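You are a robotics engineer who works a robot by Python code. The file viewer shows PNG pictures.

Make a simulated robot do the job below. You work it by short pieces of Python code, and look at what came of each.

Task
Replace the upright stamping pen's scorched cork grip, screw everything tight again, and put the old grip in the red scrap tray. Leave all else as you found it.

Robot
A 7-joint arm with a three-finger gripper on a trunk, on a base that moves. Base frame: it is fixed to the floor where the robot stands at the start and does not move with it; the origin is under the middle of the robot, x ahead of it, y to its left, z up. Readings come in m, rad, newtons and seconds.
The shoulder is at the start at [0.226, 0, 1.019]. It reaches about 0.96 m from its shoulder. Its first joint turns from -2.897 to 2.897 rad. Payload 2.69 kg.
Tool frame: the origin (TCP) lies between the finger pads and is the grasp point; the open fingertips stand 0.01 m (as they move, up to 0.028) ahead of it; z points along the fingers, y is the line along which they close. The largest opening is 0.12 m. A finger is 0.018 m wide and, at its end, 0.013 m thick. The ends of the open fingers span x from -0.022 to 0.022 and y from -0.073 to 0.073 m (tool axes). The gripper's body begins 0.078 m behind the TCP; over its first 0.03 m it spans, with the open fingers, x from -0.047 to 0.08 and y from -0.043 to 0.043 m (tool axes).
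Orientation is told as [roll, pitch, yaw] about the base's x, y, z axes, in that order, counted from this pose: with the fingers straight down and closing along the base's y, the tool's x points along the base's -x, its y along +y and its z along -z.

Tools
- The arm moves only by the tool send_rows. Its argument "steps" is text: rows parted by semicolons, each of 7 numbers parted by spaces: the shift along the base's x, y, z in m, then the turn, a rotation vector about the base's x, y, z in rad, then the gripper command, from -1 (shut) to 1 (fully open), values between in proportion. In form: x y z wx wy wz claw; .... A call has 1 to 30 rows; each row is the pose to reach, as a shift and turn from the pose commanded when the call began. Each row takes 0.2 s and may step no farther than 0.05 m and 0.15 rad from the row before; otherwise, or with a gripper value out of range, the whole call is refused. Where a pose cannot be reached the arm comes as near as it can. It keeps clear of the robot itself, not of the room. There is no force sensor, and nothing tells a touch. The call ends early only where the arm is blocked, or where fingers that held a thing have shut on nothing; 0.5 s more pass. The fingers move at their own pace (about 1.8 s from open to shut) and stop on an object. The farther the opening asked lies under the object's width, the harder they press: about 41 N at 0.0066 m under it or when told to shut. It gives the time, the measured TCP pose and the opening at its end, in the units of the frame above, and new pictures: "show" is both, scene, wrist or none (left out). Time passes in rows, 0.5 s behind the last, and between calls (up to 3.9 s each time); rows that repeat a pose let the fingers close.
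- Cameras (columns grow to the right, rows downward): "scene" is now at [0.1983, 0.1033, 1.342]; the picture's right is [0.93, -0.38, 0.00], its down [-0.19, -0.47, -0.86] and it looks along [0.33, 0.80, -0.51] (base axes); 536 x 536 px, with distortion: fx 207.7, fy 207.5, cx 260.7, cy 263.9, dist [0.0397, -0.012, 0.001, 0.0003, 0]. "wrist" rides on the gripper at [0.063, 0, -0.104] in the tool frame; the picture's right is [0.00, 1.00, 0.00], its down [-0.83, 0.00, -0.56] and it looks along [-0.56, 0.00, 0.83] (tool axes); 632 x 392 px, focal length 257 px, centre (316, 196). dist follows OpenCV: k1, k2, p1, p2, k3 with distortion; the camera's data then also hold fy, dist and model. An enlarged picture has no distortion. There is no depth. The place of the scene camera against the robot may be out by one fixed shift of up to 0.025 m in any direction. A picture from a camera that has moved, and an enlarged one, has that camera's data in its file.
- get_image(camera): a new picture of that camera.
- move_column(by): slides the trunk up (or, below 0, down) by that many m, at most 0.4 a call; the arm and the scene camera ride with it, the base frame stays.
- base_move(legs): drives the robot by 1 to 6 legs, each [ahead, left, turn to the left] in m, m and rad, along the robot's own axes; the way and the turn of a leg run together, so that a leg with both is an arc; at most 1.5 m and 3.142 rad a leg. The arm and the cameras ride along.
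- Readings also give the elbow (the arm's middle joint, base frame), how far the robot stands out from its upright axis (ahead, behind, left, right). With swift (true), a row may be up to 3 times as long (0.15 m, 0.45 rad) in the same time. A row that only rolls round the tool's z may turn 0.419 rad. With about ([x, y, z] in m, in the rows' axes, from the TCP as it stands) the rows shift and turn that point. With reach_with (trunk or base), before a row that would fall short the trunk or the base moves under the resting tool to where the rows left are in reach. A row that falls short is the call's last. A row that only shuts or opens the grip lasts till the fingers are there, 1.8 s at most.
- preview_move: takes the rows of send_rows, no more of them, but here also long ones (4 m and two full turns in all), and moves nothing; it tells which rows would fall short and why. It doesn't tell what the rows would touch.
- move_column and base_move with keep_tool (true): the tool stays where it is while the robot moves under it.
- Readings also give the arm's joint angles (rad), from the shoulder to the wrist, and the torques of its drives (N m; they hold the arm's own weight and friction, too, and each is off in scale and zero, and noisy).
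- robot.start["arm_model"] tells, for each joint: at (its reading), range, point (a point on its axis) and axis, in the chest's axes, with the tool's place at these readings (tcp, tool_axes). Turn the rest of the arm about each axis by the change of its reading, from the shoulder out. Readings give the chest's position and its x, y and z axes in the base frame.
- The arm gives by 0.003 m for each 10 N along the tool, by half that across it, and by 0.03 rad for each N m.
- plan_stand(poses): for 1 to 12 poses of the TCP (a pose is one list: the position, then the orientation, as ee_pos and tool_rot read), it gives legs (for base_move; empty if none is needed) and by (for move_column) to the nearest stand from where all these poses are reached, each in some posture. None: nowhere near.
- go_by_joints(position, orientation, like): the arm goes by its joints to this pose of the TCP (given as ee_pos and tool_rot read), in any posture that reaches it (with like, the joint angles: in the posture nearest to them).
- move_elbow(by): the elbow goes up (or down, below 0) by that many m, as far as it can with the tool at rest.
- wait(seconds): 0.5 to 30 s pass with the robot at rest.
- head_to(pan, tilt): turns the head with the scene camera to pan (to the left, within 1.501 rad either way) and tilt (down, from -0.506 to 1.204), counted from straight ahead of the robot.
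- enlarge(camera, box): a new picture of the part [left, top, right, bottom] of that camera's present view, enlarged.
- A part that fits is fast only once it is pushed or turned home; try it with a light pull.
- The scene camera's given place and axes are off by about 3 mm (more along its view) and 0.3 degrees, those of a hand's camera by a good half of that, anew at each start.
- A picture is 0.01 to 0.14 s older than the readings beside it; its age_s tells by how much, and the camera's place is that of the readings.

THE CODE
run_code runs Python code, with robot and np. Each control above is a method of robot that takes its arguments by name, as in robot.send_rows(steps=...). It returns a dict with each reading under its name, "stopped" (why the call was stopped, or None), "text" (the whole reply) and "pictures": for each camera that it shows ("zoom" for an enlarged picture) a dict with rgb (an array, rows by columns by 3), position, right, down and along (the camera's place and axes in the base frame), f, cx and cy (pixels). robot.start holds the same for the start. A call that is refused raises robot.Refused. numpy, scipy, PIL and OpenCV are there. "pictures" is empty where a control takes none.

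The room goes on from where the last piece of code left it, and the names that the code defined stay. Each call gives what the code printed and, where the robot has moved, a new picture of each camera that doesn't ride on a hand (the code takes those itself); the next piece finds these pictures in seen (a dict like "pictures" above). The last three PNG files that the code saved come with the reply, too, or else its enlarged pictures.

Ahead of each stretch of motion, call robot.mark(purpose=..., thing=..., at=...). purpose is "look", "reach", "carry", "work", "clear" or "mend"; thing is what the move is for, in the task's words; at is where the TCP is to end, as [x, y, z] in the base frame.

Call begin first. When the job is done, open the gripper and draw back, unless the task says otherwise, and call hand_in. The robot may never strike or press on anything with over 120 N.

Request:
begin()

```text
The code runs in /workdir/runs/start0.
time: 0.0
ee_pos: [0.647, 0.0945, 1.1064]
tool_rot: [-0.001, 0.0, 0.0]
width: 0.1198
joint angles: [0.735, 2.019, -1.087, 1.656, -1.04, 1.96, -2.0]
joint torques: [0.85, 11.11, 9.16, -3.28, 0.07, 0.02, -0.02]
elbow: [0.4806, -0.1891, 1.1904]
trunk travel left (down, up): [-0.596, 0.017]
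robot x, y, heading: [-0.0014, -0.0009, -0.003]
stands out: [0.694, 0.306, 0.306, 0.306]
chest position: [0.1266, -0.0002, 1.0186]
chest axes: [[1.0, 0.0, 0.0], [0.0, 1.0, 0.0], [0.0, 0.0, 1.0]]
head pan, tilt: [1.183, 0.538]
at 0 s; pictures: scene
```

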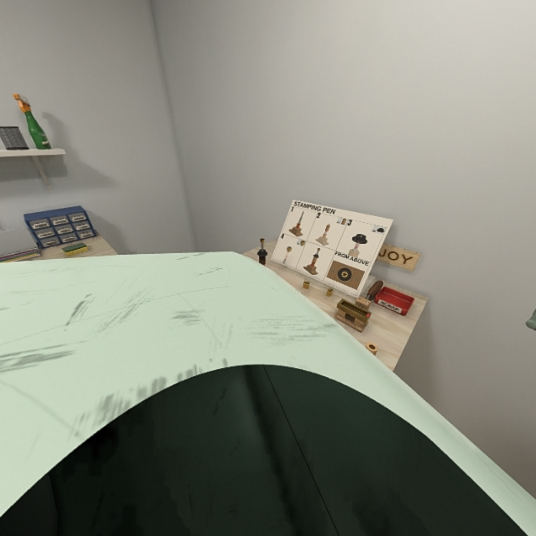

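```python
print(robot.start.keys())
print(robot.start['text'])
print(robot.start['arm_model'])
r=robot.enlarge(camera='scene', box=[240,180,440,380])
r=robot.enlarge(camera='scene', box=[270,190,400,310])
r=robot.get_image(camera='wrist')
from PIL import Image
Image.fromarray(r['pictures']['wrist']['rgb']).save('w.png')
```

```text
dict_keys(['stopped', 'text', 'time', 'ee_pos', 'tool_rot', 'width', 'joint angles', 'joint torques', 'elbow', 'trunk travel left (down, up)', 'robot x, y, heading', 'stands out', 'chest position', 'chest axes', 'head pan, tilt', 'pictures', 'arm_model'])
time: 0.0
ee_pos: [0.647, 0.0945, 1.1064]
tool_rot: [-0.001, 0.0, 0.0]
width: 0.1198
joint angles: [0.735, 2.019, -1.087, 1.656, -1.04, 1.96, -2.0]
joint torques: [0.85, 11.11, 9.16, -3.28, 0.07, 0.02, -0.02]
elbow: [0.4806, -0.1891, 1.1904]
trunk travel left (down, up): [-0.596, 0.017]
robot x, y, heading: [-0.0014, -0.0009, -0.003]
stands out: [0.694, 0.306, 0.306, 0.306]
chest position: [0.1266, -0.0002, 1.0186]
chest axes: [[1.0, 0.0, 0.0], [0.0, 1.0, 0.0], [0.0, 0.0, 1.0]]
head pan, tilt: [1.183, 0.538]
{'at': [0.73478, 2.01865, -1.08751, 1.65702, -1.04022, 1.96035, -2.00015], 'range': [[-2.86234, 2.86234], [-1.15192, 2.16421], [-2.56563, 2.56563], [0.03491, 2.56563], [-2.86234, 2.86234], [-2.00713, 2.00713], [-3.00197, 3.00197]], 'point': [[0.1, 0.0, 0.1], [0.1, 0.0, 0.0], [0.1722, -0.0653, 0.0468], [0.3564, -0.1896, 0.1707], [0.4257, -0.1116, 0.2309], [0.5199, 0.0943, 0.3239], [0.5199, 0.0943, 0.2539]], 'axis': [[0.0, 0.0, -1.0], [-0.6704, -0.742, 0.0], [0.6688, -0.6043, 0.433], [-0.596, -0.0877, 0.7982], [0.3851, 0.841, 0.38], [-0.9093, 0.4161, 0.0006], [-0.0005, 0.0004, -1.0]], 'slides': [False, False, False, False, False, False, False], 'tcp': [0.5198, 0.0944, 0.0885], 'tool_axes':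 [[-1.0, -0.0003, 0.0005], [-0.0003, 1.0, 0.0004], [-0.0005, 0.0004, -1.0]]}
at 0 s; pictures: w.png
```

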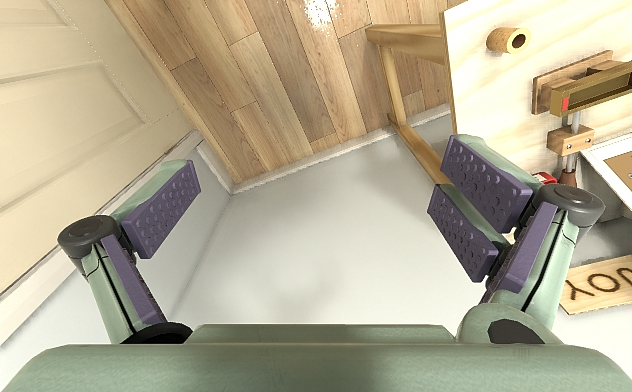

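```python
def sv(r,name,key=None):
    p=r['pictures']; k=key or list(p.keys())[0]
    Image.fromarray(p[k]['rgb']).save(name); return p[k]
r=robot.enlarge(camera='scene', box=[240,180,440,380]); z=sv(r,'a.png'); print({k:v for k,v in z.items() if k!='rgb'}, z['rgb'].shape)
r=robot.enlarge(camera='scene', box=[280,195,380,295]); sv(r,'b.png')
r=robot.enlarge(camera='scene', box=[310,210,400,300]); sv(r,'c.png');
```

```text
{'position': array([0.1983, 0.1033, 1.342 ]), 'right': array([ 0.9256, -0.3786,  0.    ]), 'down': array([-0.1938, -0.4737, -0.8591]), 'along': array([ 0.3253,  0.7951, -0.5118]), 'f': 561.4, 'cx': 59.0, 'cy': 225.8, 'age_s': 0.046} (536, 536, 3)
at 0 s; pictures: a.png, b.png, c.png
```

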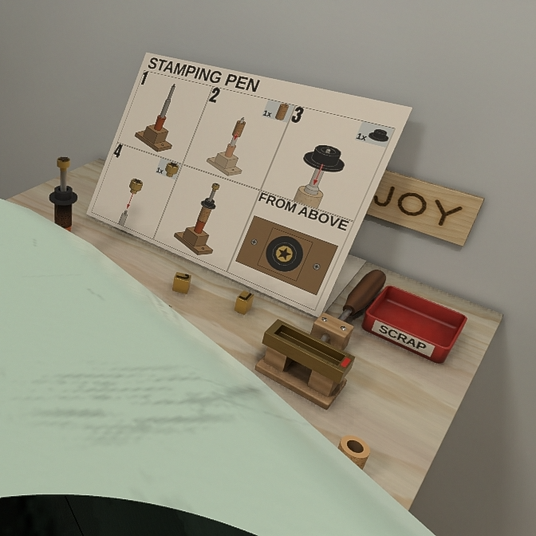

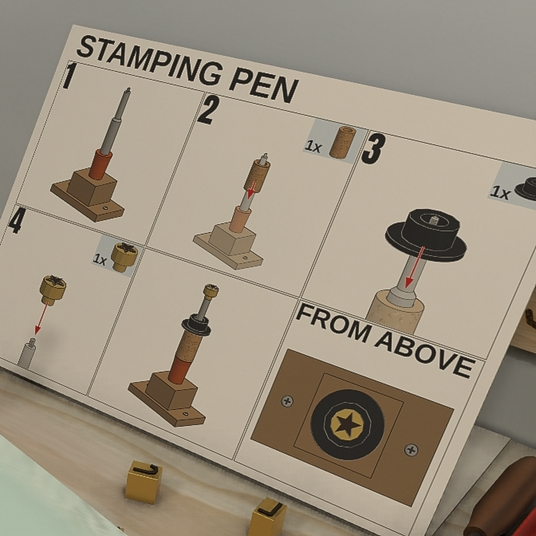

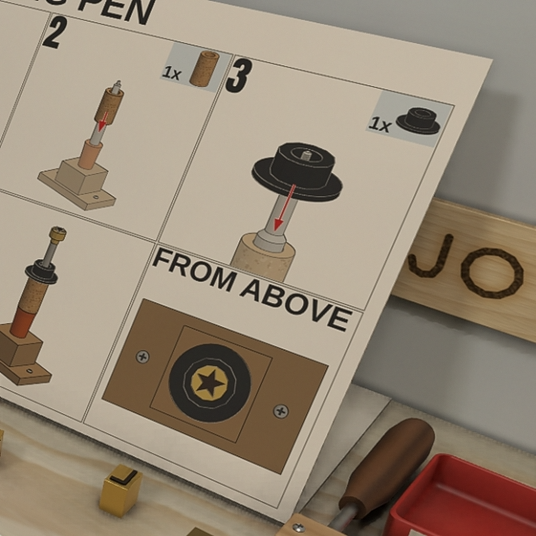

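```python
import cv2
from scipy.spatial.transform import Rotation as Ro
def ray(p,u,v):
    x=(u-p['cx'])/p['f']; y=(v-p['cy'])/p.get('fy',p['f'])
    if p.get('dist') is not None:
        K=np.array([[p['f'],0,p['cx']],[0,p.get('fy',p['f']),p['cy']],[0,0,1]])
        x,y=cv2.undistortPoints(np.array([[[u,v]]],float),K,np.array(p['dist'],float))[0,0]
    d=np.array(p['along'])+x*np.array(p['right'])+y*np.array(p['down'])
    return np.array(p['position'],float), d/np.linalg.norm(d)
def tri(*rs):
    A=np.zeros((3,3));b=np.zeros(3)
    for o,d in rs:
        M=np.eye(3)-np.outer(d,d);A+=M;b+=M@o
    X=np.linalg.solve(A,b)
    return X,[float(np.linalg.norm(np.cross(X-o,d))) for o,d in rs]
def onz(p,u,v,z):
    o,d=ray(p,u,v); return o+d*(z-o[2])/d[2]
def proj(p,X):
    d=np.array(X)-p['position']; 
    return np.array([p['cx']+p['f']*(d@p['right'])/(d@p['along']), p['cy']+p.get('fy',p['f'])*(d@p['down'])/(d@p['along'])])
np.set_printoptions(precision=4,suppress=True)
w0=robot.get_image(camera='wrist')['pictures']['wrist']
s0=robot.get_image(camera='scene')['pictures']['scene']
print({k:v for k,v in w0.items() if k!='rgb'});print({k:v for k,v in s0.items() if k!='rgb'})
za=z
print('cork top',tri(ray(za,354,446),ray(w0,518,41)))
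print('red mark',tri(ray(za,346,362),ray(w0,566,103)))
r=robot.enlarge(camera='scene', box=[240,225,300,285]); zp=sv(r,'a.png')
r=robot.enlarge(camera='wrist', box=[420,0,632,200]); zw=sv(r,'b.png')
r=robot.enlarge(camera='scene', box=[320,270,430,380]); zs=sv(r,'c.png')
```

```text
{'position': array([0.5835, 0.0932, 1.2125]), 'right': array([-0.0048,  1.    , -0.0002]), 'down': array([0.831 , 0.004 , 0.5563]), 'along': array([ 0.5563,  0.0025, -0.831 ]), 'f': 256.7, 'cx': 316.0, 'cy': 196.0, 'age_s': 0.024}
{'position': array([0.1983, 0.1033, 1.342 ]), 'right': array([ 0.9256, -0.3786,  0.    ]), 'down': array([-0.1938, -0.4737, -0.8591]), 'along': array([ 0.3253,  0.7951, -0.5118]), 'f': 207.7, 'cx': 260.7, 'cy': 263.9, 'fy': 207.5, 'dist': array([ 0.0397, -0.012 ,  0.001 ,  0.0003,  0.    ]), 'model': 'radial', 'age_s': 0.046}
cork top (array([0.5989, 0.3241, 0.8769]), [0.003819893939303371, 0.0038198939393033725])
red mark (array([0.663 , 0.4018, 0.8923]), [0.004684366127458891, 0.004684366127458898])
at 0 s; pictures: a.png, b.png, c.png
```

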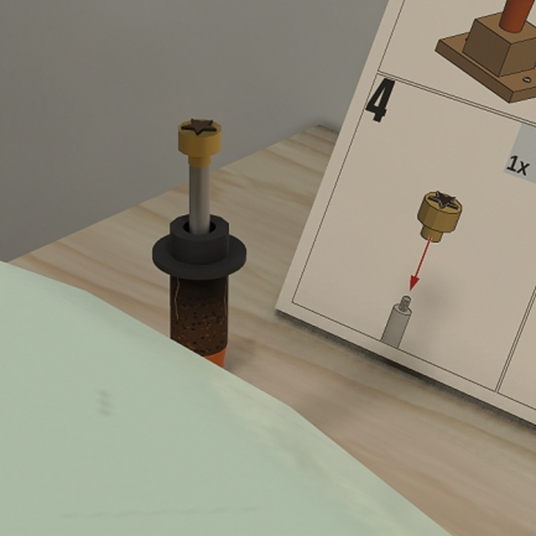

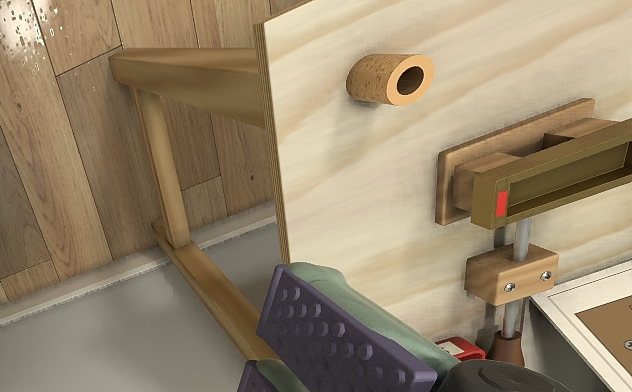

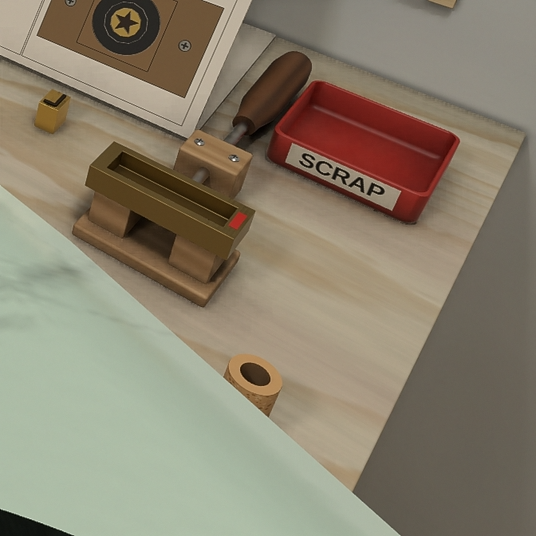

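```python
for zt in (0.83,0.845):
    print('zt',zt)
    print('far right corner',onz(za,503,315,zt),'right edge',onz(za,410,507,zt))
    print('wrist corner',onz(w0,442,12,zt),onz(w0,454,133,zt),onz(w0,470,0,zt))
    print('far left corner',onz(zp,320,125,zt), onz(zp,10,260,zt))
    print('tray',onz(za,415,322,zt+0.01))
    print('card',onz(za,87,213,zt),onz(za,320,316,zt))
    print('cork base',onz(zw,370,80,zt))
    print('type',onz(za,181,290,zt),onz(za,243,311,zt))
for h in (0.98,1.0,1.02,1.05): print('pen top',onz(zp,200,127,h))
```

```text
zt 0.83
far right corner [1.009  0.4353 0.83  ] right edge [0.6368 0.2778 0.83  ]
wrist corner [0.5705 0.2457 0.83  ] [0.7218 0.3063 0.83  ] [0.5588 0.2757 0.83  ]
far left corner [0.7191 1.1357 0.83  ] [0.4666 1.03   0.83  ]
tray [0.8679 0.4643 0.84  ]
card [0.5893 0.922  0.83  ] [0.7691 0.5311 0.83  ]
cork base [0.6   0.326 0.83 ]
type [0.6215 0.6561 0.83  ] [0.6761 0.581  0.83  ]
zt 0.845
far right corner [0.9853 0.4256 0.845 ] right edge [0.624  0.2727 0.845 ]
wrist corner [0.571  0.2398 0.845 ] [0.7163 0.2979 0.845 ] [0.5598 0.2686 0.845 ]
far left corner [0.7039 1.1055 0.845 ] [0.4588 1.0029 0.845 ]
tray [0.8479 0.4535 0.855 ]
card [0.5778 0.898  0.845 ] [0.7524 0.5186 0.845 ]
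cork base [0.5994 0.3168 0.845 ]
type [0.6091 0.6399 0.845 ] [0.6621 0.567  0.845 ]
pen top [0.5126 0.8528 0.98  ]
pen top [0.4952 0.8114 1.    ]
pen top [0.4779 0.77   1.02  ]
pen top [0.4518 0.7079 1.05  ]
at 0 s; pictures: none, as the robot has not moved
```

```python
from scipy.optimize import least_squares
AM=robot.start['arm_model']; q0=np.array(AM['at']); RG=np.array(AM['range'])
def fk(q):
    R=np.eye(3);t=np.zeros(3);pts=[]
    for i in range(7):
        a=np.array(AM['axis'][i]);a/=np.linalg.norm(a);p=np.array(AM['point'][i])
        pts.append(R@p+t)
        Ri=Ro.from_rotvec(a*(q[i]-q0[i])).as_matrix()
        t=t+R@(p-Ri@p);R=R@Ri
    return R@np.array(AM['tcp'])+t, R@np.array(AM['tool_axes']).T, pts
R0=np.diag([-1.,1,-1])
def ik(p,R,qi):
    def f(q):
        a,b,_=fk(q); m=(q-RG.mean(1))/(RG[:,1]-RG[:,0])*2
        return np.r_[(a-p)*100,Ro.from_matrix(b@R.T).as_rotvec()*30,0.1*m[:6]**4]
    s=least_squares(f,np.clip(qi,RG[:,0]+1e-3,RG[:,1]-1e-3),bounds=(RG[:,0],RG[:,1]))
    return s.x,np.linalg.norm(s.fun[:6])
for ah,le in [(0.55,0.1),(0.6,0.15),(0.65,0.15),(0.7,0.2),(0.6,0.25)]:
    print(ah,le)
    for nm,p in [('pen hi',(ah,le,1.09)),('pen',(ah,le,0.92)),('cork',(ah-0.095,le-0.49,0.86)),('tray',(ah+0.21,le-0.47,0.88))]:
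        q,e=ik(np.array(p)-[0.1266,0,1.0186],R0,q0); print('  ',nm,q,round(e,3))
print(robot.plan_stand(poses=[[0.49,0.81,1.09,0,0,0.4],[0.49,0.81,0.92,0,0,0.4],[0.6,0.325,0.86,0,0,0.4],[0.87,0.465,0.88,0,0,0.4]])['text'])
```

```text
0.55 0.1
   pen hi [ 0.8642  2.0143 -0.9556  1.9699 -0.8896  1.8897 -1.7789] 0.001
   pen [ 0.8992  1.8177 -1.2562  2.2788 -1.1791  1.6398 -1.7087] 0.0
   cork [ 1.9631  1.4703 -1.2934  2.0323 -1.5704  1.8836 -3.002 ] 3.777
   tray [ 1.212   1.6626 -1.4397  1.2617 -1.5706  1.6957 -3.002 ] 3.957
0.6 0.15
   pen hi [ 0.6585  2.0223 -1.076   1.7875 -0.9915  1.9    -1.7976] 0.001
   pen [ 0.706   1.8225 -1.334   2.0809 -1.2353  1.6475 -1.7235] 0.0
   cork [ 1.8734  1.5458 -1.3487  2.0079 -1.4986  1.7823 -3.002 ] 0.005
   tray [ 1.0489  1.6666 -1.447   1.1254 -1.5705  1.6977 -3.002 ] 2.857
0.65 0.15
   pen hi [ 0.6026  2.0278 -1.1586  1.6349 -1.0575  1.9075 -1.9229] 0.001
   pen [ 0.6617  1.825  -1.3838  1.9241 -1.2669  1.6526 -1.8425] 0.0
   cork [ 1.7602  1.7233 -1.4814  1.8898 -1.3978  1.6068 -3.002 ] 0.0
   tray [ 0.9372  1.6882 -1.4969  0.9821 -1.5706  1.6408 -3.002 ] 4.894
0.7 0.2
   pen hi [ 0.3925  2.0352 -1.2719  1.388  -1.1401  1.9179 -1.9981] 0.001
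   pen [ 0.4737  1.8273 -1.4479  1.6851 -1.3009  1.6597 -1.9021] 0.0
   cork [ 1.6063  1.7567 -1.5079  1.875  -1.3747  1.5743 -2.8666] 0.0
   tray [ 0.7711  1.6932 -1.5172  0.8261 -1.5705  1.6226 -3.002 ] 5.036
0.6 0.25
   pen hi [ 0.3527  2.0279 -1.159   1.6343 -1.0577  1.9075 -1.6737] 0.001
   pen [ 0.4118  1.825  -1.3839  1.9235 -1.267   1.6526 -1.5933] 0.0
   cork [ 1.8579  1.753  -1.428   2.2452 -1.3398  1.5669 -2.7415] 0.0
   tray [ 0.9773  1.7742 -1.5926  1.2171 -1.3723  1.6206 -2.8989] 0.0
legs: [[0.075, 0.375, 0.0]]
by: 0.0
at 0 s; pictures: scene
```

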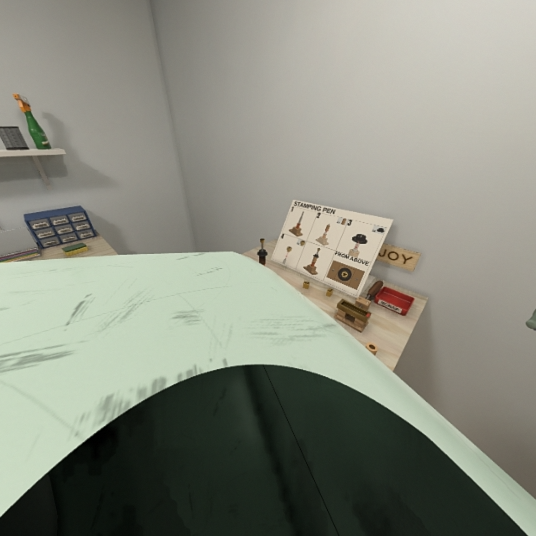

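```python
robot.mark(purpose='look',thing='work table with the stamping pen',at=[0.647,0.0945,1.1064])
r=robot.head_to(pan=0.15,tilt=0.78); print(r['text']); s1=r['pictures']['scene']; print({k:v for k,v in s1.items() if k!='rgb'})
```

```text
time: 1.7
ee_pos: [0.647, 0.0945, 1.1063]
tool_rot: [-0.001, 0.0, 0.0]
width: 0.1198
joint angles: [0.735, 2.019, -1.087, 1.656, -1.04, 1.96, -2.0]
joint torques: [0.77, 11.17, 9.14, -3.23, 0.09, 0.03, -0.02]
elbow: [0.4806, -0.1891, 1.1904]
trunk travel left (down, up): [-0.596, 0.017]
robot x, y, heading: [-0.0014, -0.0009, -0.003]
stands out: [0.694, 0.306, 0.306, 0.306]
chest position: [0.1266, -0.0002, 1.0186]
chest axes: [[1.0, 0.0, 0.0], [0.0, 1.0, 0.0], [0.0, 0.0, 1.0]]
head pan, tilt: [0.15, 0.78]
{'position': array([0.2542, 0.0149, 1.3162]), 'right': array([ 0.1491, -0.9888,  0.    ]), 'down': array([-0.6957, -0.1049, -0.7106]), 'along': array([ 0.7027,  0.106 , -0.7036]), 'f': 207.7, 'cx': 260.7, 'cy': 263.9, 'fy': 207.5, 'dist': array([ 0.0397, -0.012 ,  0.001 ,  0.0003,  0.    ]), 'model': 'radial', 'age_s': 0.033}
at 2 s; pictures: scene
```

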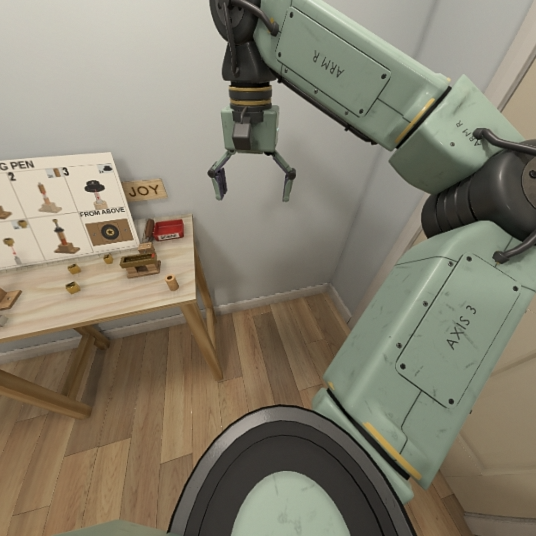

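```python
r=robot.enlarge(camera='scene', box=[0,170,200,370]); z1=sv(r,'a.png')
r=robot.enlarge(camera='scene', box=[110,205,200,295]); z1b=sv(r,'b.png')
r=robot.enlarge(camera='wrist', box=[460,5,565,70]); zw0=sv(r,'c.png')
```

```text
at 2 s; pictures: a.png, b.png, c.png
```

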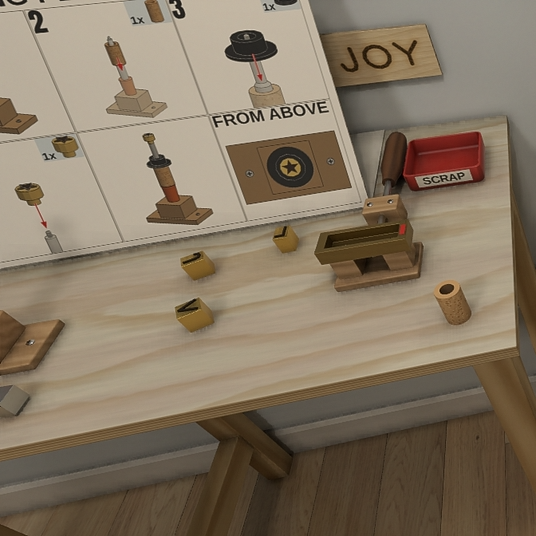

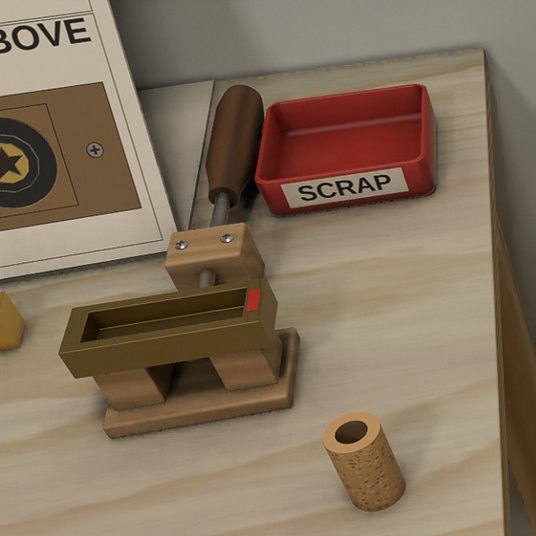

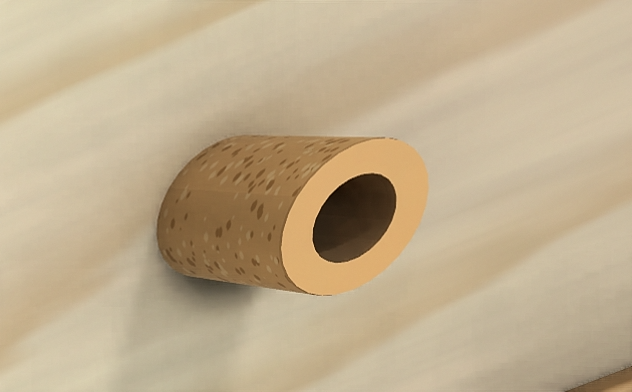

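```python
th=0.411
V=np.array([[np.sin(th),-(1-np.cos(th))],[1-np.cos(th),np.sin(th)]])/th
al=np.linalg.solve(V,[0.003,0.383]); print(al)
robot.mark(purpose='reach',thing='stamping pen',at=[0.56,0.727,1.106])
r=robot.base_move(legs=[[float(al[0]),float(al[1]),th]]); print(r['text']); st=r
s2=r['pictures']['scene']
w2=sv(robot.get_image(camera='wrist'),'w.png')
```

```text
[0.0817 0.377 ]
time: 5.3
ee_pos: [0.5594, 0.7307, 1.1089]
tool_rot: [0.001, -0.001, 0.403]
width: 0.1198
joint angles: [0.735, 2.019, -1.087, 1.656, -1.04, 1.96, -2.0]
joint torques: [0.83, 10.94, 9.39, -3.03, 0.15, -0.12, -0.07]
elbow: [0.5193, 0.4065, 1.1886]
trunk travel left (down, up): [-0.596, 0.017]
robot x, y, heading: [0.001, 0.3879, 0.401]
stands out: [0.694, 0.306, 0.306, 0.306]
chest position: [0.118, 0.4385, 1.0186]
chest axes: [[0.9195, 0.3931, 0.0], [-0.3931, 0.9195, 0.0003], [0.0001, -0.0003, 1.0]]
head pan, tilt: [0.15, 0.78]
at 5 s; pictures: scene, w.png
```

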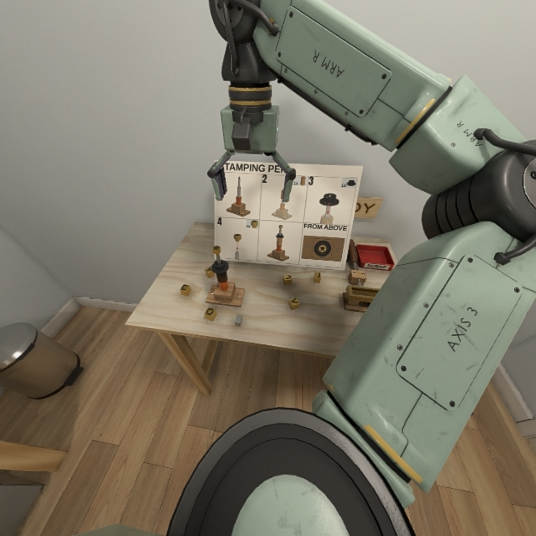

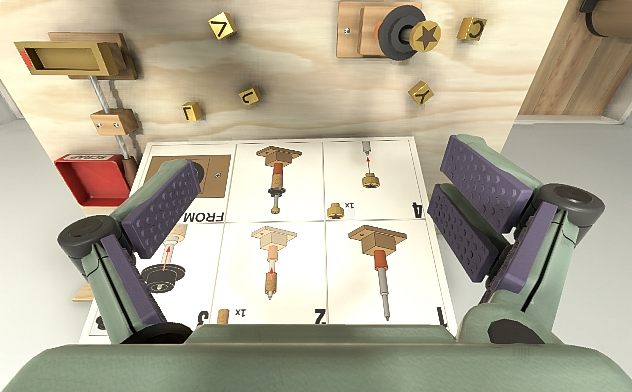

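```python
z2=sv(robot.enlarge(camera='scene', box=[180,235,270,325]),'a.png')
zw2=sv(robot.enlarge(camera='wrist', box=[330,0,450,75]),'b.png')
z2b=sv(robot.enlarge(camera='scene', box=[160,200,340,380]),'c.png')
for p in (z2,zw2): print({k:v for k,v in p.items() if k!='rgb'})
```

```text
{'position': array([0.2301, 0.5033, 1.3162]), 'right': array([ 0.5257, -0.8507, -0.0003]), 'down': array([-0.5986, -0.3697, -0.7106]), 'along': array([ 0.6044,  0.3738, -0.7036]), 'f': 1239.7, 'cx': 479.6, 'cy': 172.6, 'age_s': 0.028}
{'position': array([0.501 , 0.7053, 1.2131]), 'right': array([-0.3975,  0.9176,  0.0001]), 'down': array([0.7625, 0.3302, 0.5565]), 'along': array([ 0.5106,  0.2213, -0.8309]), 'f': 1341.6, 'cx': -70.8, 'cy': 1024.4, 'age_s': 0.04}
at 5 s; pictures: a.png, b.png, c.png
```

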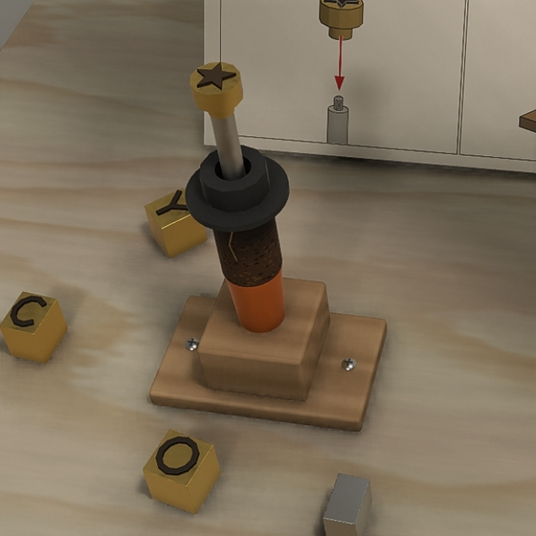

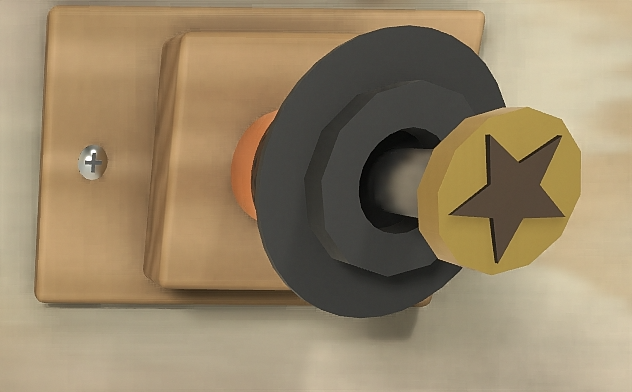

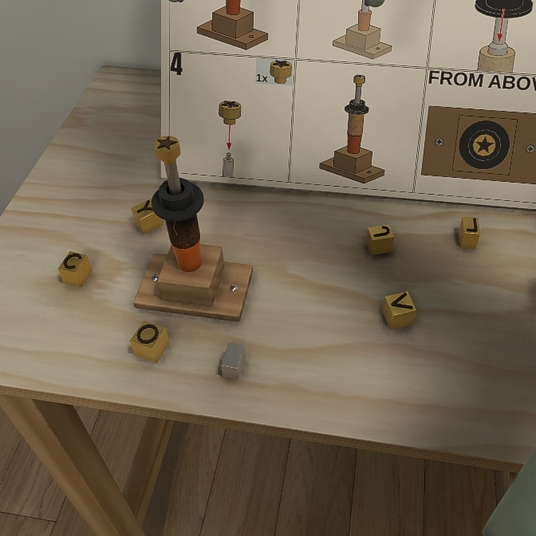

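```python
sv(robot.enlarge(camera='wrist', box=[220,215,420,335]),'a.png')
sv(robot.enlarge(camera='wrist', box=[240,135,400,225]),'b.png')
sv(robot.enlarge(camera='scene', box=[290,175,370,265]),'c.png')
for n in 'ab': Image.open(n+'.png').rotate(180).resize((1264,784),Image.LANCZOS).save(n+'.png')
```

```text
at 5 s; pictures: c.png, a.png, b.png
```

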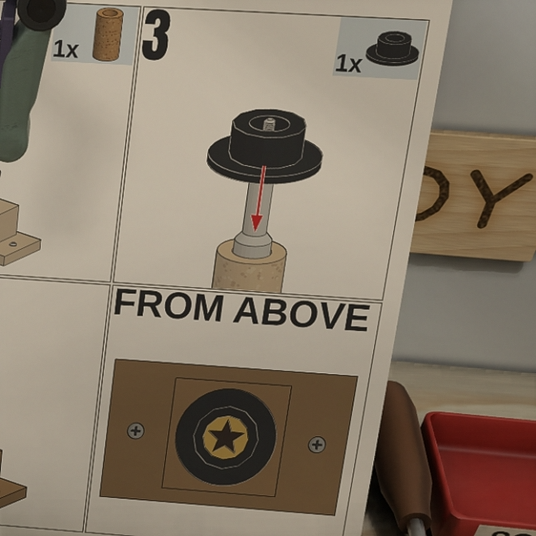

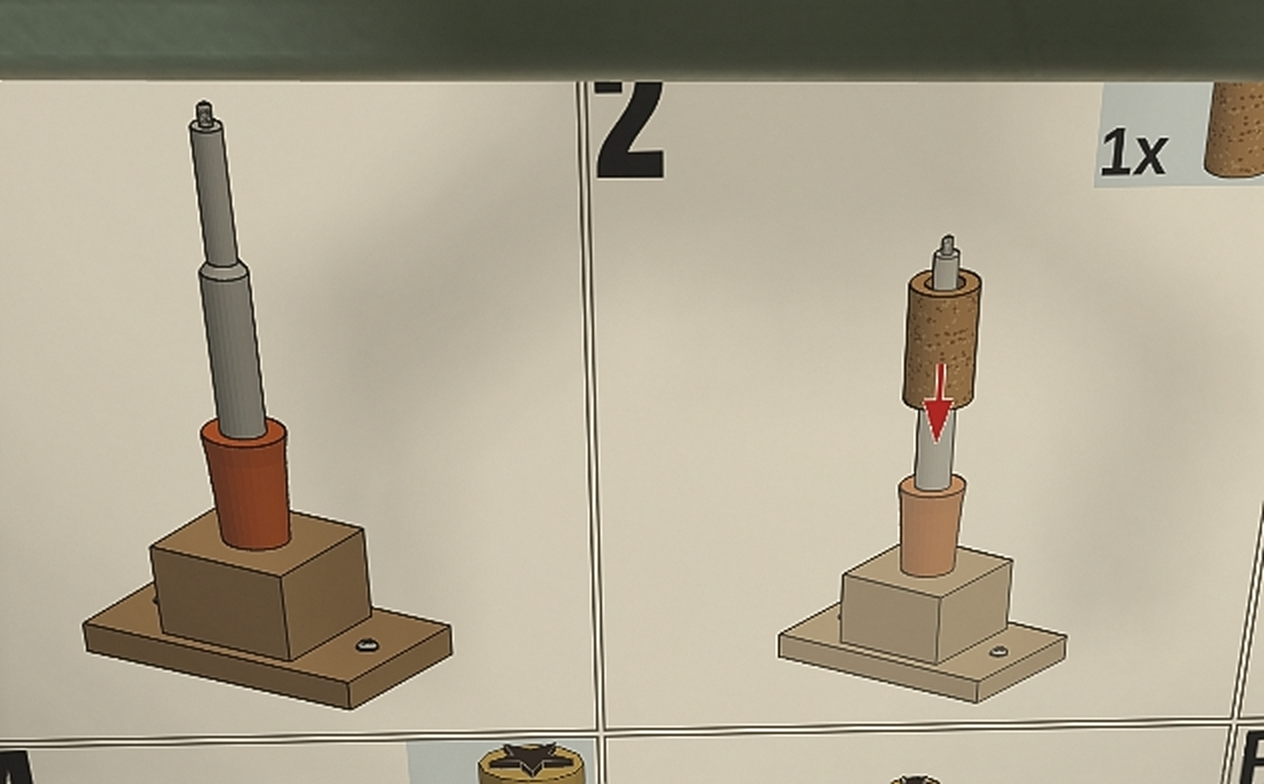

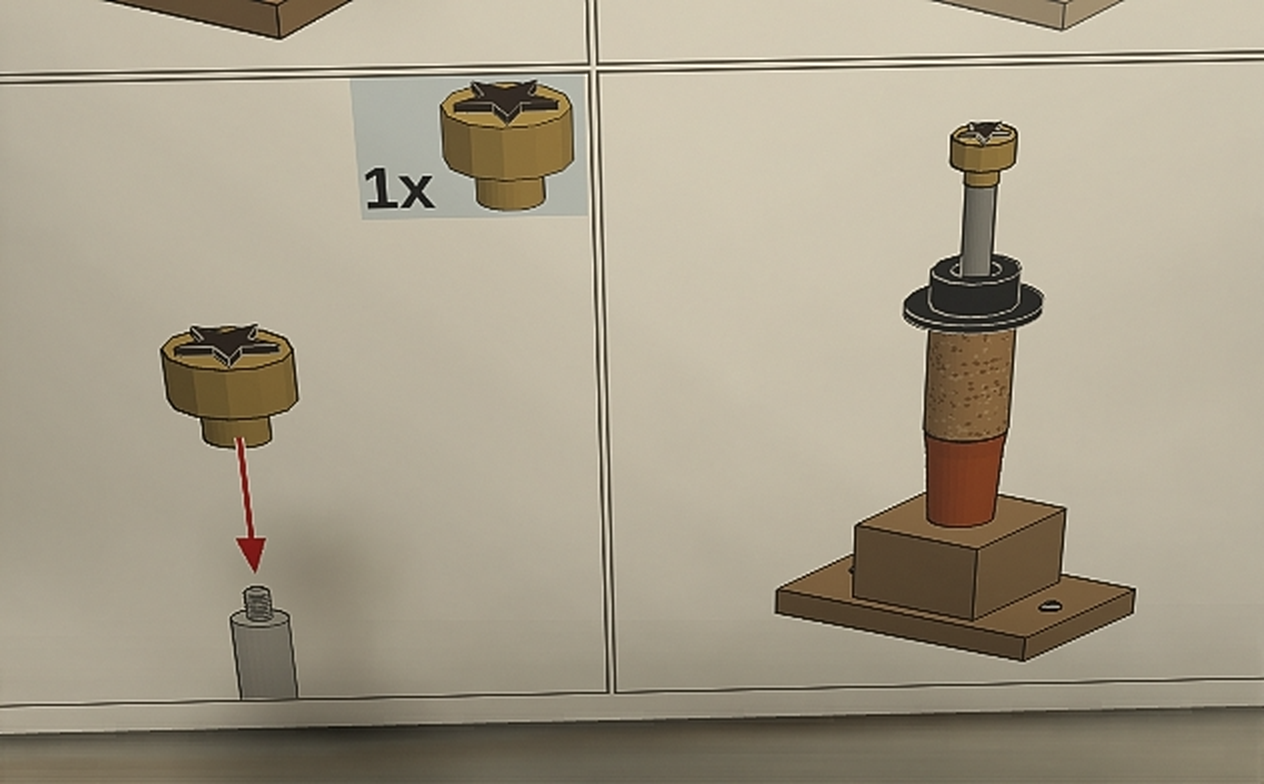

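```python
z3=sv(robot.enlarge(camera='scene', box=[197,240,252,295]),'a.png')
sv(robot.enlarge(camera='scene', box=[310,188,350,228]),'b.png')
print('star',tri(ray(zw2,513.2,192.2),ray(z2,215.5,75.5)))
print('star',tri(ray(zw2,513.2,192.2),ray(zp,200,126)))
print('star',tri(ray(z2,215.5,75.5),ray(zp,200,126)))
print('screw',tri(ray(zw2,93,162),ray(z2,349,364)))
print('collar top',tri(ray(zw2,404,179),ray(z2,232,167)))
print('V',tri(ray(w2,221,26),ray(z2b,401,301)))
print('J',tri(ray(w2,248,97),ray(z2b,381,233)))
print('C',tri(ray(w2,477,28),ray(z2b,72,261)))
for n in 'ab': Image.open(n+'.png').resize((1072,1072),Image.LANCZOS).save(n+'.png')
```

```text
star (array([0.4789, 0.7738, 1.0172]), [0.0008461959660498049, 0.0008461959660499004])
star (array([0.479 , 0.7737, 1.0189]), [0.0004333357599409612, 0.0004333357599409975])
star (array([0.4778, 0.771 , 1.0196]), [0.0006219115254360087, 0.0006219115254359435])
screw (array([0.4936, 0.7409, 0.8448]), [0.0023294901087776423, 0.0023294901087773804])
collar top (array([0.4786, 0.7743, 0.9693]), [0.0008087083224750775, 0.000808708322475181])
V (array([0.5497, 0.6012, 0.8574]), [0.005183296597626732, 0.00518329659762664])
J (array([0.6135, 0.6514, 0.8572]), [0.0041294576209850616, 0.004129457620984891])
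C (array([0.431 , 0.8763, 0.8617]), [0.00023167903370714698, 0.0002316790337071875])
at 5 s; pictures: a.png, b.png
```

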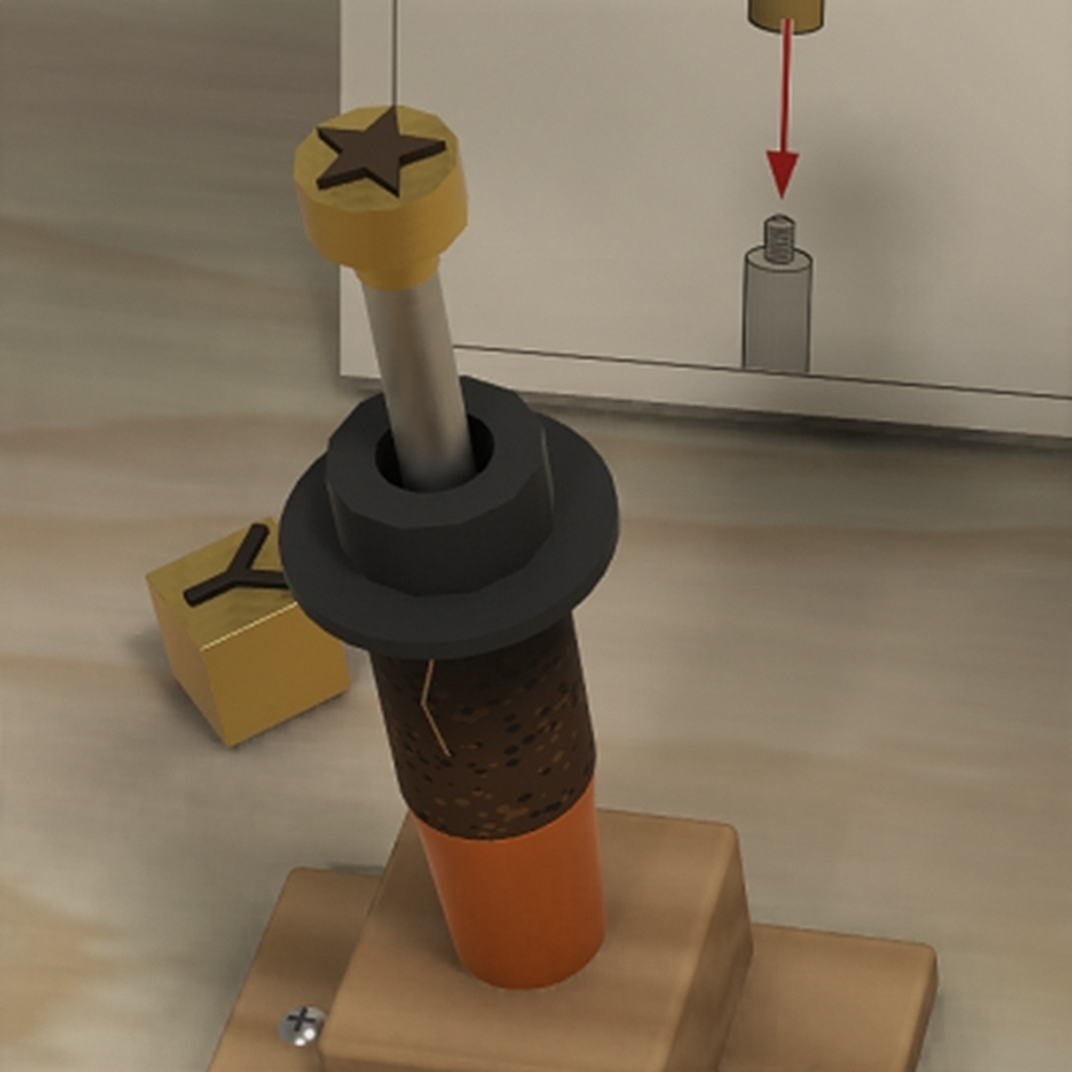

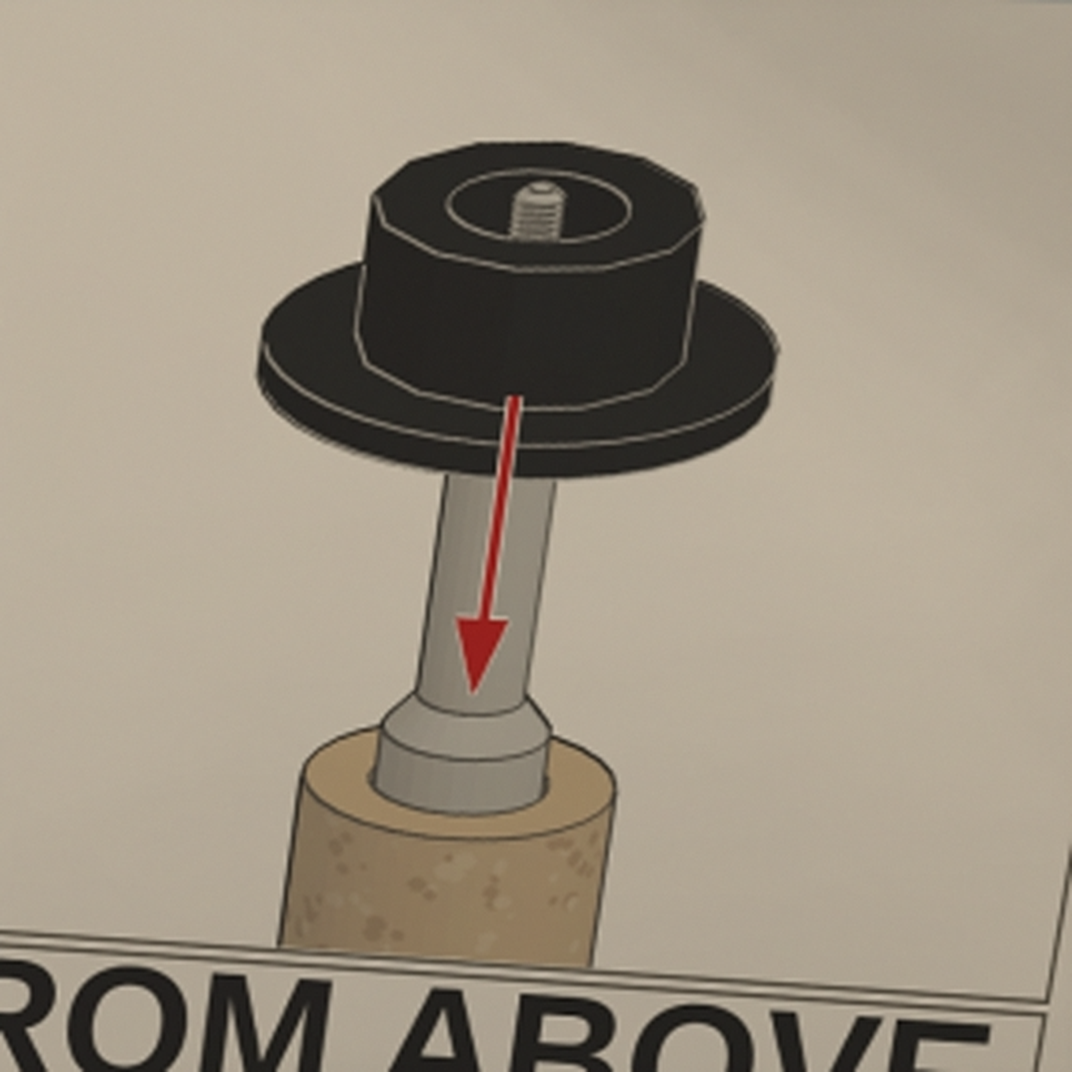

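```python
vs=[(527,106),(562,118),(580,147),(581,187),(565,229),(533,260),(494,275),(459,264),(439,234),(438,192),(456,149),(489,117)]
X=np.array([onz(zw2,u,v,1.0165) for u,v in vs]);c=X.mean(0);print(c,np.linalg.norm(X-c,axis=1))
a=np.degrees(np.arctan2(*(X-c)[:,1::-1].T));print(a,a%30)
S=np.array([onz(zw2,u,v,1.018) for u,v in [(490,134),(561,135),(565,215),(498,263),(452,214)]]);cs=S.mean(0)
print(cs,np.degrees(np.arctan2(*(S-cs)[:,1::-1].T))%72,np.linalg.norm(S-cs,axis=1))
CP=np.array([0.559,0.7305,1.108]);CY=0.403;CG=1.0
LOG=[]
def claw(w): return w/0.06-1
def rows_txt(rows):
    return '; '.join('%.5f %.5f %.5f 0 0 %.5f %.4f'%(*(np.array(p)-CP),y-CY,g) for p,y,g in rows)
def send(rows,**k):
    global CP,CY,CG,st
    r=robot.send_rows(steps=rows_txt(rows),**k)
    CP=np.array(rows[-1][0],float);CY=rows[-1][1];CG=rows[-1][2];st=r
    LOG.append((CP.copy(),CY,CG,r))
    p,R=fkw(r)
    print('stopped',r['stopped'],'t',r['time'],'cmd',CP,round(CY,3),'ee',r['ee_pos'],r['tool_rot'],'w',r['width'],'\n  fk',p,'q',r['joint angles'],'\n  tau',r['joint torques'],'trunk',r['trunk travel left (down, up)'])
    if r['stopped']: print(r['text'])
    return r
def fkw(r):
    p,R,_=fk(np.array(r['joint angles']));C=np.array(r['chest axes']).T
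    return C@p+np.array(r['chest position']),C@R
def ease(n,a=0.25):
    t=np.linspace(0,1,n+1)[1:];v=1/(1-a)
    return np.where(t<a,v*t*t/(2*a),np.where(t>1-a,1-v*(1-t)**2/(2*a),v*(t-a/2)))
def seg(p0,y0,g0,p1,y1,g1,n,a=0.25,ay=None):
    s=ease(n,a); sy=np.linspace(0,1,n+1)[1:] if ay is None else ease(n,ay)
    return [(np.array(p0)+(np.array(p1)-np.array(p0))*s[i],y0+(y1-y0)*sy[i],g0+(g1-g0)*s[i]) for i in range(n)]
print(fkw(st))
rows=seg(CP,CY,CG,[0.479,0.774,1.05],CY-4.49,claw(0.05),30)
print(robot.preview_move(steps=rows_txt(rows))['text'])
```

```text
[0.4784 0.7744 1.0165] [0.0087 0.0088 0.0088 0.0087 0.0089 0.0089 0.0092 0.0092 0.0091 0.0089
 0.0088 0.0088]
[-156.266   172.5964  144.9765  116.2451   86.2439   55.7897   24.3904
   -6.7562  -36.1763  -65.9488  -96.3196 -126.7207] [23.734  22.5964 24.9765 26.2451 26.2439 25.7897 24.3904 23.2438 23.8237
 24.0512 23.6804 23.2793]
[0.4786 0.7743 1.018 ] [22.4145 23.3321 23.1681 22.826  22.8321] [0.0074 0.0074 0.0074 0.0075 0.0074]
(array([0.559 , 0.7297, 1.1075]), array([[-0.9197, -0.3926, -0.0008],
       [-0.3926,  0.9197,  0.0017],
       [ 0.0001,  0.0018, -1.    ]]))
every row is in reach
at 5 s; pictures: scene
```

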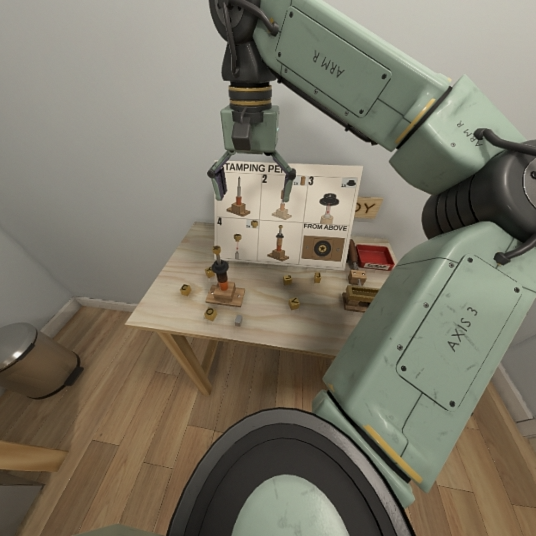

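```python
st2=st
robot.mark(purpose='reach',thing="pen's brass stamp tip",at=[0.479,0.774,1.032])
r=send(seg(CP,CY,CG,[0.479,0.774,1.085],-1.67,claw(0.06),14),show='wrist'); st3=r
w3=sv(r,'w.png'); print({k:v for k,v in w3.items() if k!='rgb'})
def zoom(cam,X,half,name,base=None):
    base=base or robot.get_image(camera=cam)['pictures'][cam]
    u,v=proj(base,X)
    hv=half*392/632 if cam=='wrist' else half
    H,W=base['rgb'].shape[:2]
    u=np.clip(u,half,W-half);v=np.clip(v,hv,H-hv)
    return sv(robot.enlarge(camera=cam,box=[int(round(x)) for x in (u-half,v-hv,u+half,v+hv)]),name)
zw3=zoom('wrist',[0.479,0.774,1.0],70,'a.png',w3); print(proj(zw3,[0.4786,0.7743,1.018]))
zs3=zoom('scene',[0.479,0.774,1.03],45,'b.png')
```

```text
stopped None t 8.5 cmd [0.479 0.774 1.085] -1.67 ee [0.4784, 0.7738, 1.0841] [0.0, -0.005, -1.667] w 0.0613 
  fk [0.4786 0.7729 1.0835] q [0.649, 2.061, -1.108, 1.81, -0.958, 1.848, 0.297] 
  tau [0.74, 10.29, 8.92, -4.37, 0.06, 0.16, -0.11] trunk [-0.596, 0.017]
{'position': array([0.4847, 0.8362, 1.1897]), 'right': array([ 0.9959, -0.0914, -0.0016]), 'down': array([-0.0749, -0.8253,  0.5597]), 'along': array([-0.0525, -0.5572, -0.8287]), 'f': 256.7, 'cx': 316.0, 'cy': 196.0, 'age_s': 0.039}
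[315.0687 231.7279]
at 8 s; pictures: scene, w.png, a.png, b.png
```

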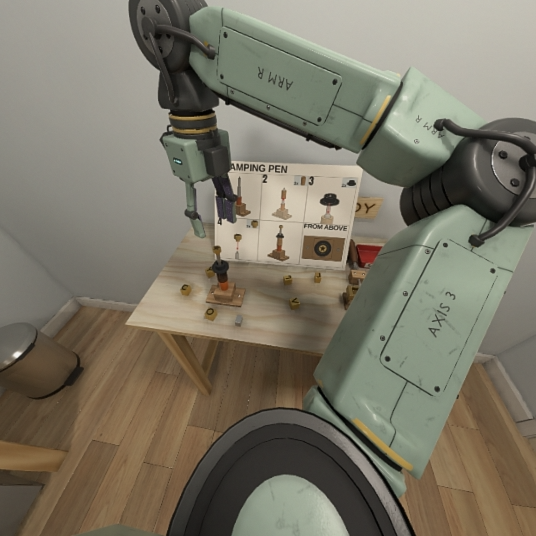

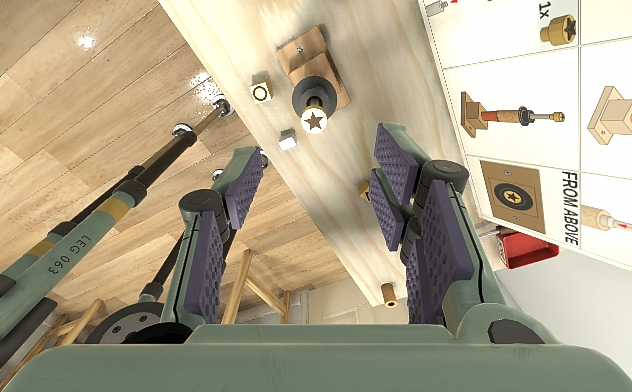

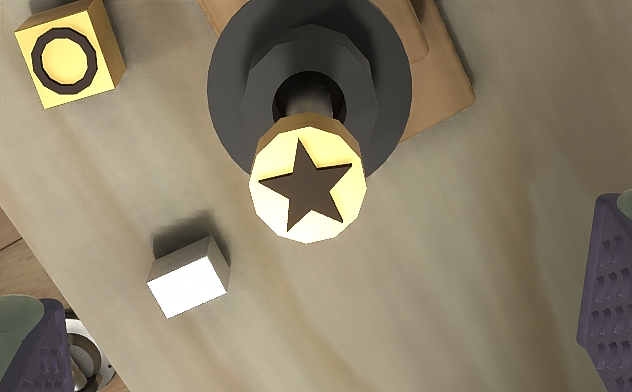

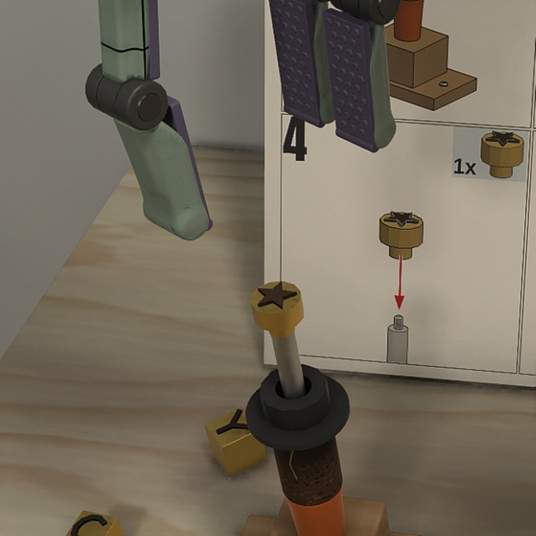

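```python
s3=np.mean([(299,139),(352,165),(343,222),(287,231),(259,182)],0);print(s3)
Xs,e=tri(ray(zw2,513.2,192.2),ray(zw3,*s3));print(Xs,e)
print('collar top',tri(ray(zw2,404,179),ray(zw3,309,108)))
print('cork',tri(ray(zw0,355,217),ray(w3,392,303)))
for zz in (1.0,1.005,1.01,1.018):
    S=np.array([onz(zw2,u,v,zz) for u,v in [(490,134),(561,135),(565,215),(498,263),(452,214)]]);S3=np.array([onz(zw3,u,v,zz) for u,v in [(299,139),(352,165),(343,222),(287,231),(259,182)]])
    print(zz,S.mean(0),np.linalg.norm(S-S.mean(0),axis=1).mean(),S3.mean(0),np.linalg.norm(S3-S3.mean(0),axis=1).mean())
```

```text
[308.  187.8]
[0.4776 0.7779 1.0079] [0.00020622786394976052, 0.00020622786394972208]
collar top (array([0.4774, 0.7779, 0.9595]), [0.00017591024541225593, 0.00017591024541219015])
cork (array([0.5993, 0.3293, 0.8643]), [0.0006752852977685265, 0.0006752852977685924])
1.0 [0.4766 0.7807 1.    ] 0.008128718445037398 [0.4775 0.7753 1.    ] 0.008166992109788744
1.005 [0.4771 0.7789 1.005 ] 0.007937993000526921 [0.4777 0.7769 1.005 ] 0.007951731379430598
1.01 [0.4777 0.7772 1.01  ] 0.00774726755601642 [0.4779 0.7785 1.01  ] 0.007736470649072418
1.018 [0.4786 0.7743 1.018 ] 0.00744210684479962 [0.4782 0.7811 1.018 ] 0.007392053480499337
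at 8 s; pictures: none, as the robot has not moved
```

```python
robot.mark(purpose='reach',thing="pen's brass stamp tip",at=[0.478,0.7785,1.023])
r=send(seg(CP,CY,CG,[0.478,0.7785,1.045],-4.04,claw(0.04),16),show='wrist'); st4=r
w4=sv(r,'w.png'); print({k:v for k,v in w4.items() if k!='rgb'})
zw4=zoom('wrist',[0.4776,0.7779,1.008],70,'a.png',w4); print(proj(zw4,Xs))
zs4=zoom('scene',[0.479,0.774,1.02],45,'b.png')
```

```text
stopped None t 12.1 cmd [0.478  0.7785 1.045 ] -4.04 ee [0.4782, 0.7784, 1.0449] [0.0, 0.004, 2.246] w 0.0399 
  fk [0.478  0.7775 1.0431] q [0.67, 2.059, -1.187, 1.89, -0.981, 1.742, 2.667] 
  tau [0.54, 10.23, 9.11, -4.15, 0.07, 0.05, -0.09] trunk [-0.596, 0.017]
{'position': array([0.5177, 0.7287, 1.1492]), 'right': array([-0.7778, -0.6286, -0.0019]), 'down': array([-0.5245,  0.6473,  0.553 ]), 'along': array([-0.3464,  0.4311, -0.8332]), 'f': 256.7, 'cx': 316.0, 'cy': 196.0, 'age_s': 0.033}
[315.6911 196.365 ]
at 12 s; pictures: scene, w.png, a.png, b.png
```

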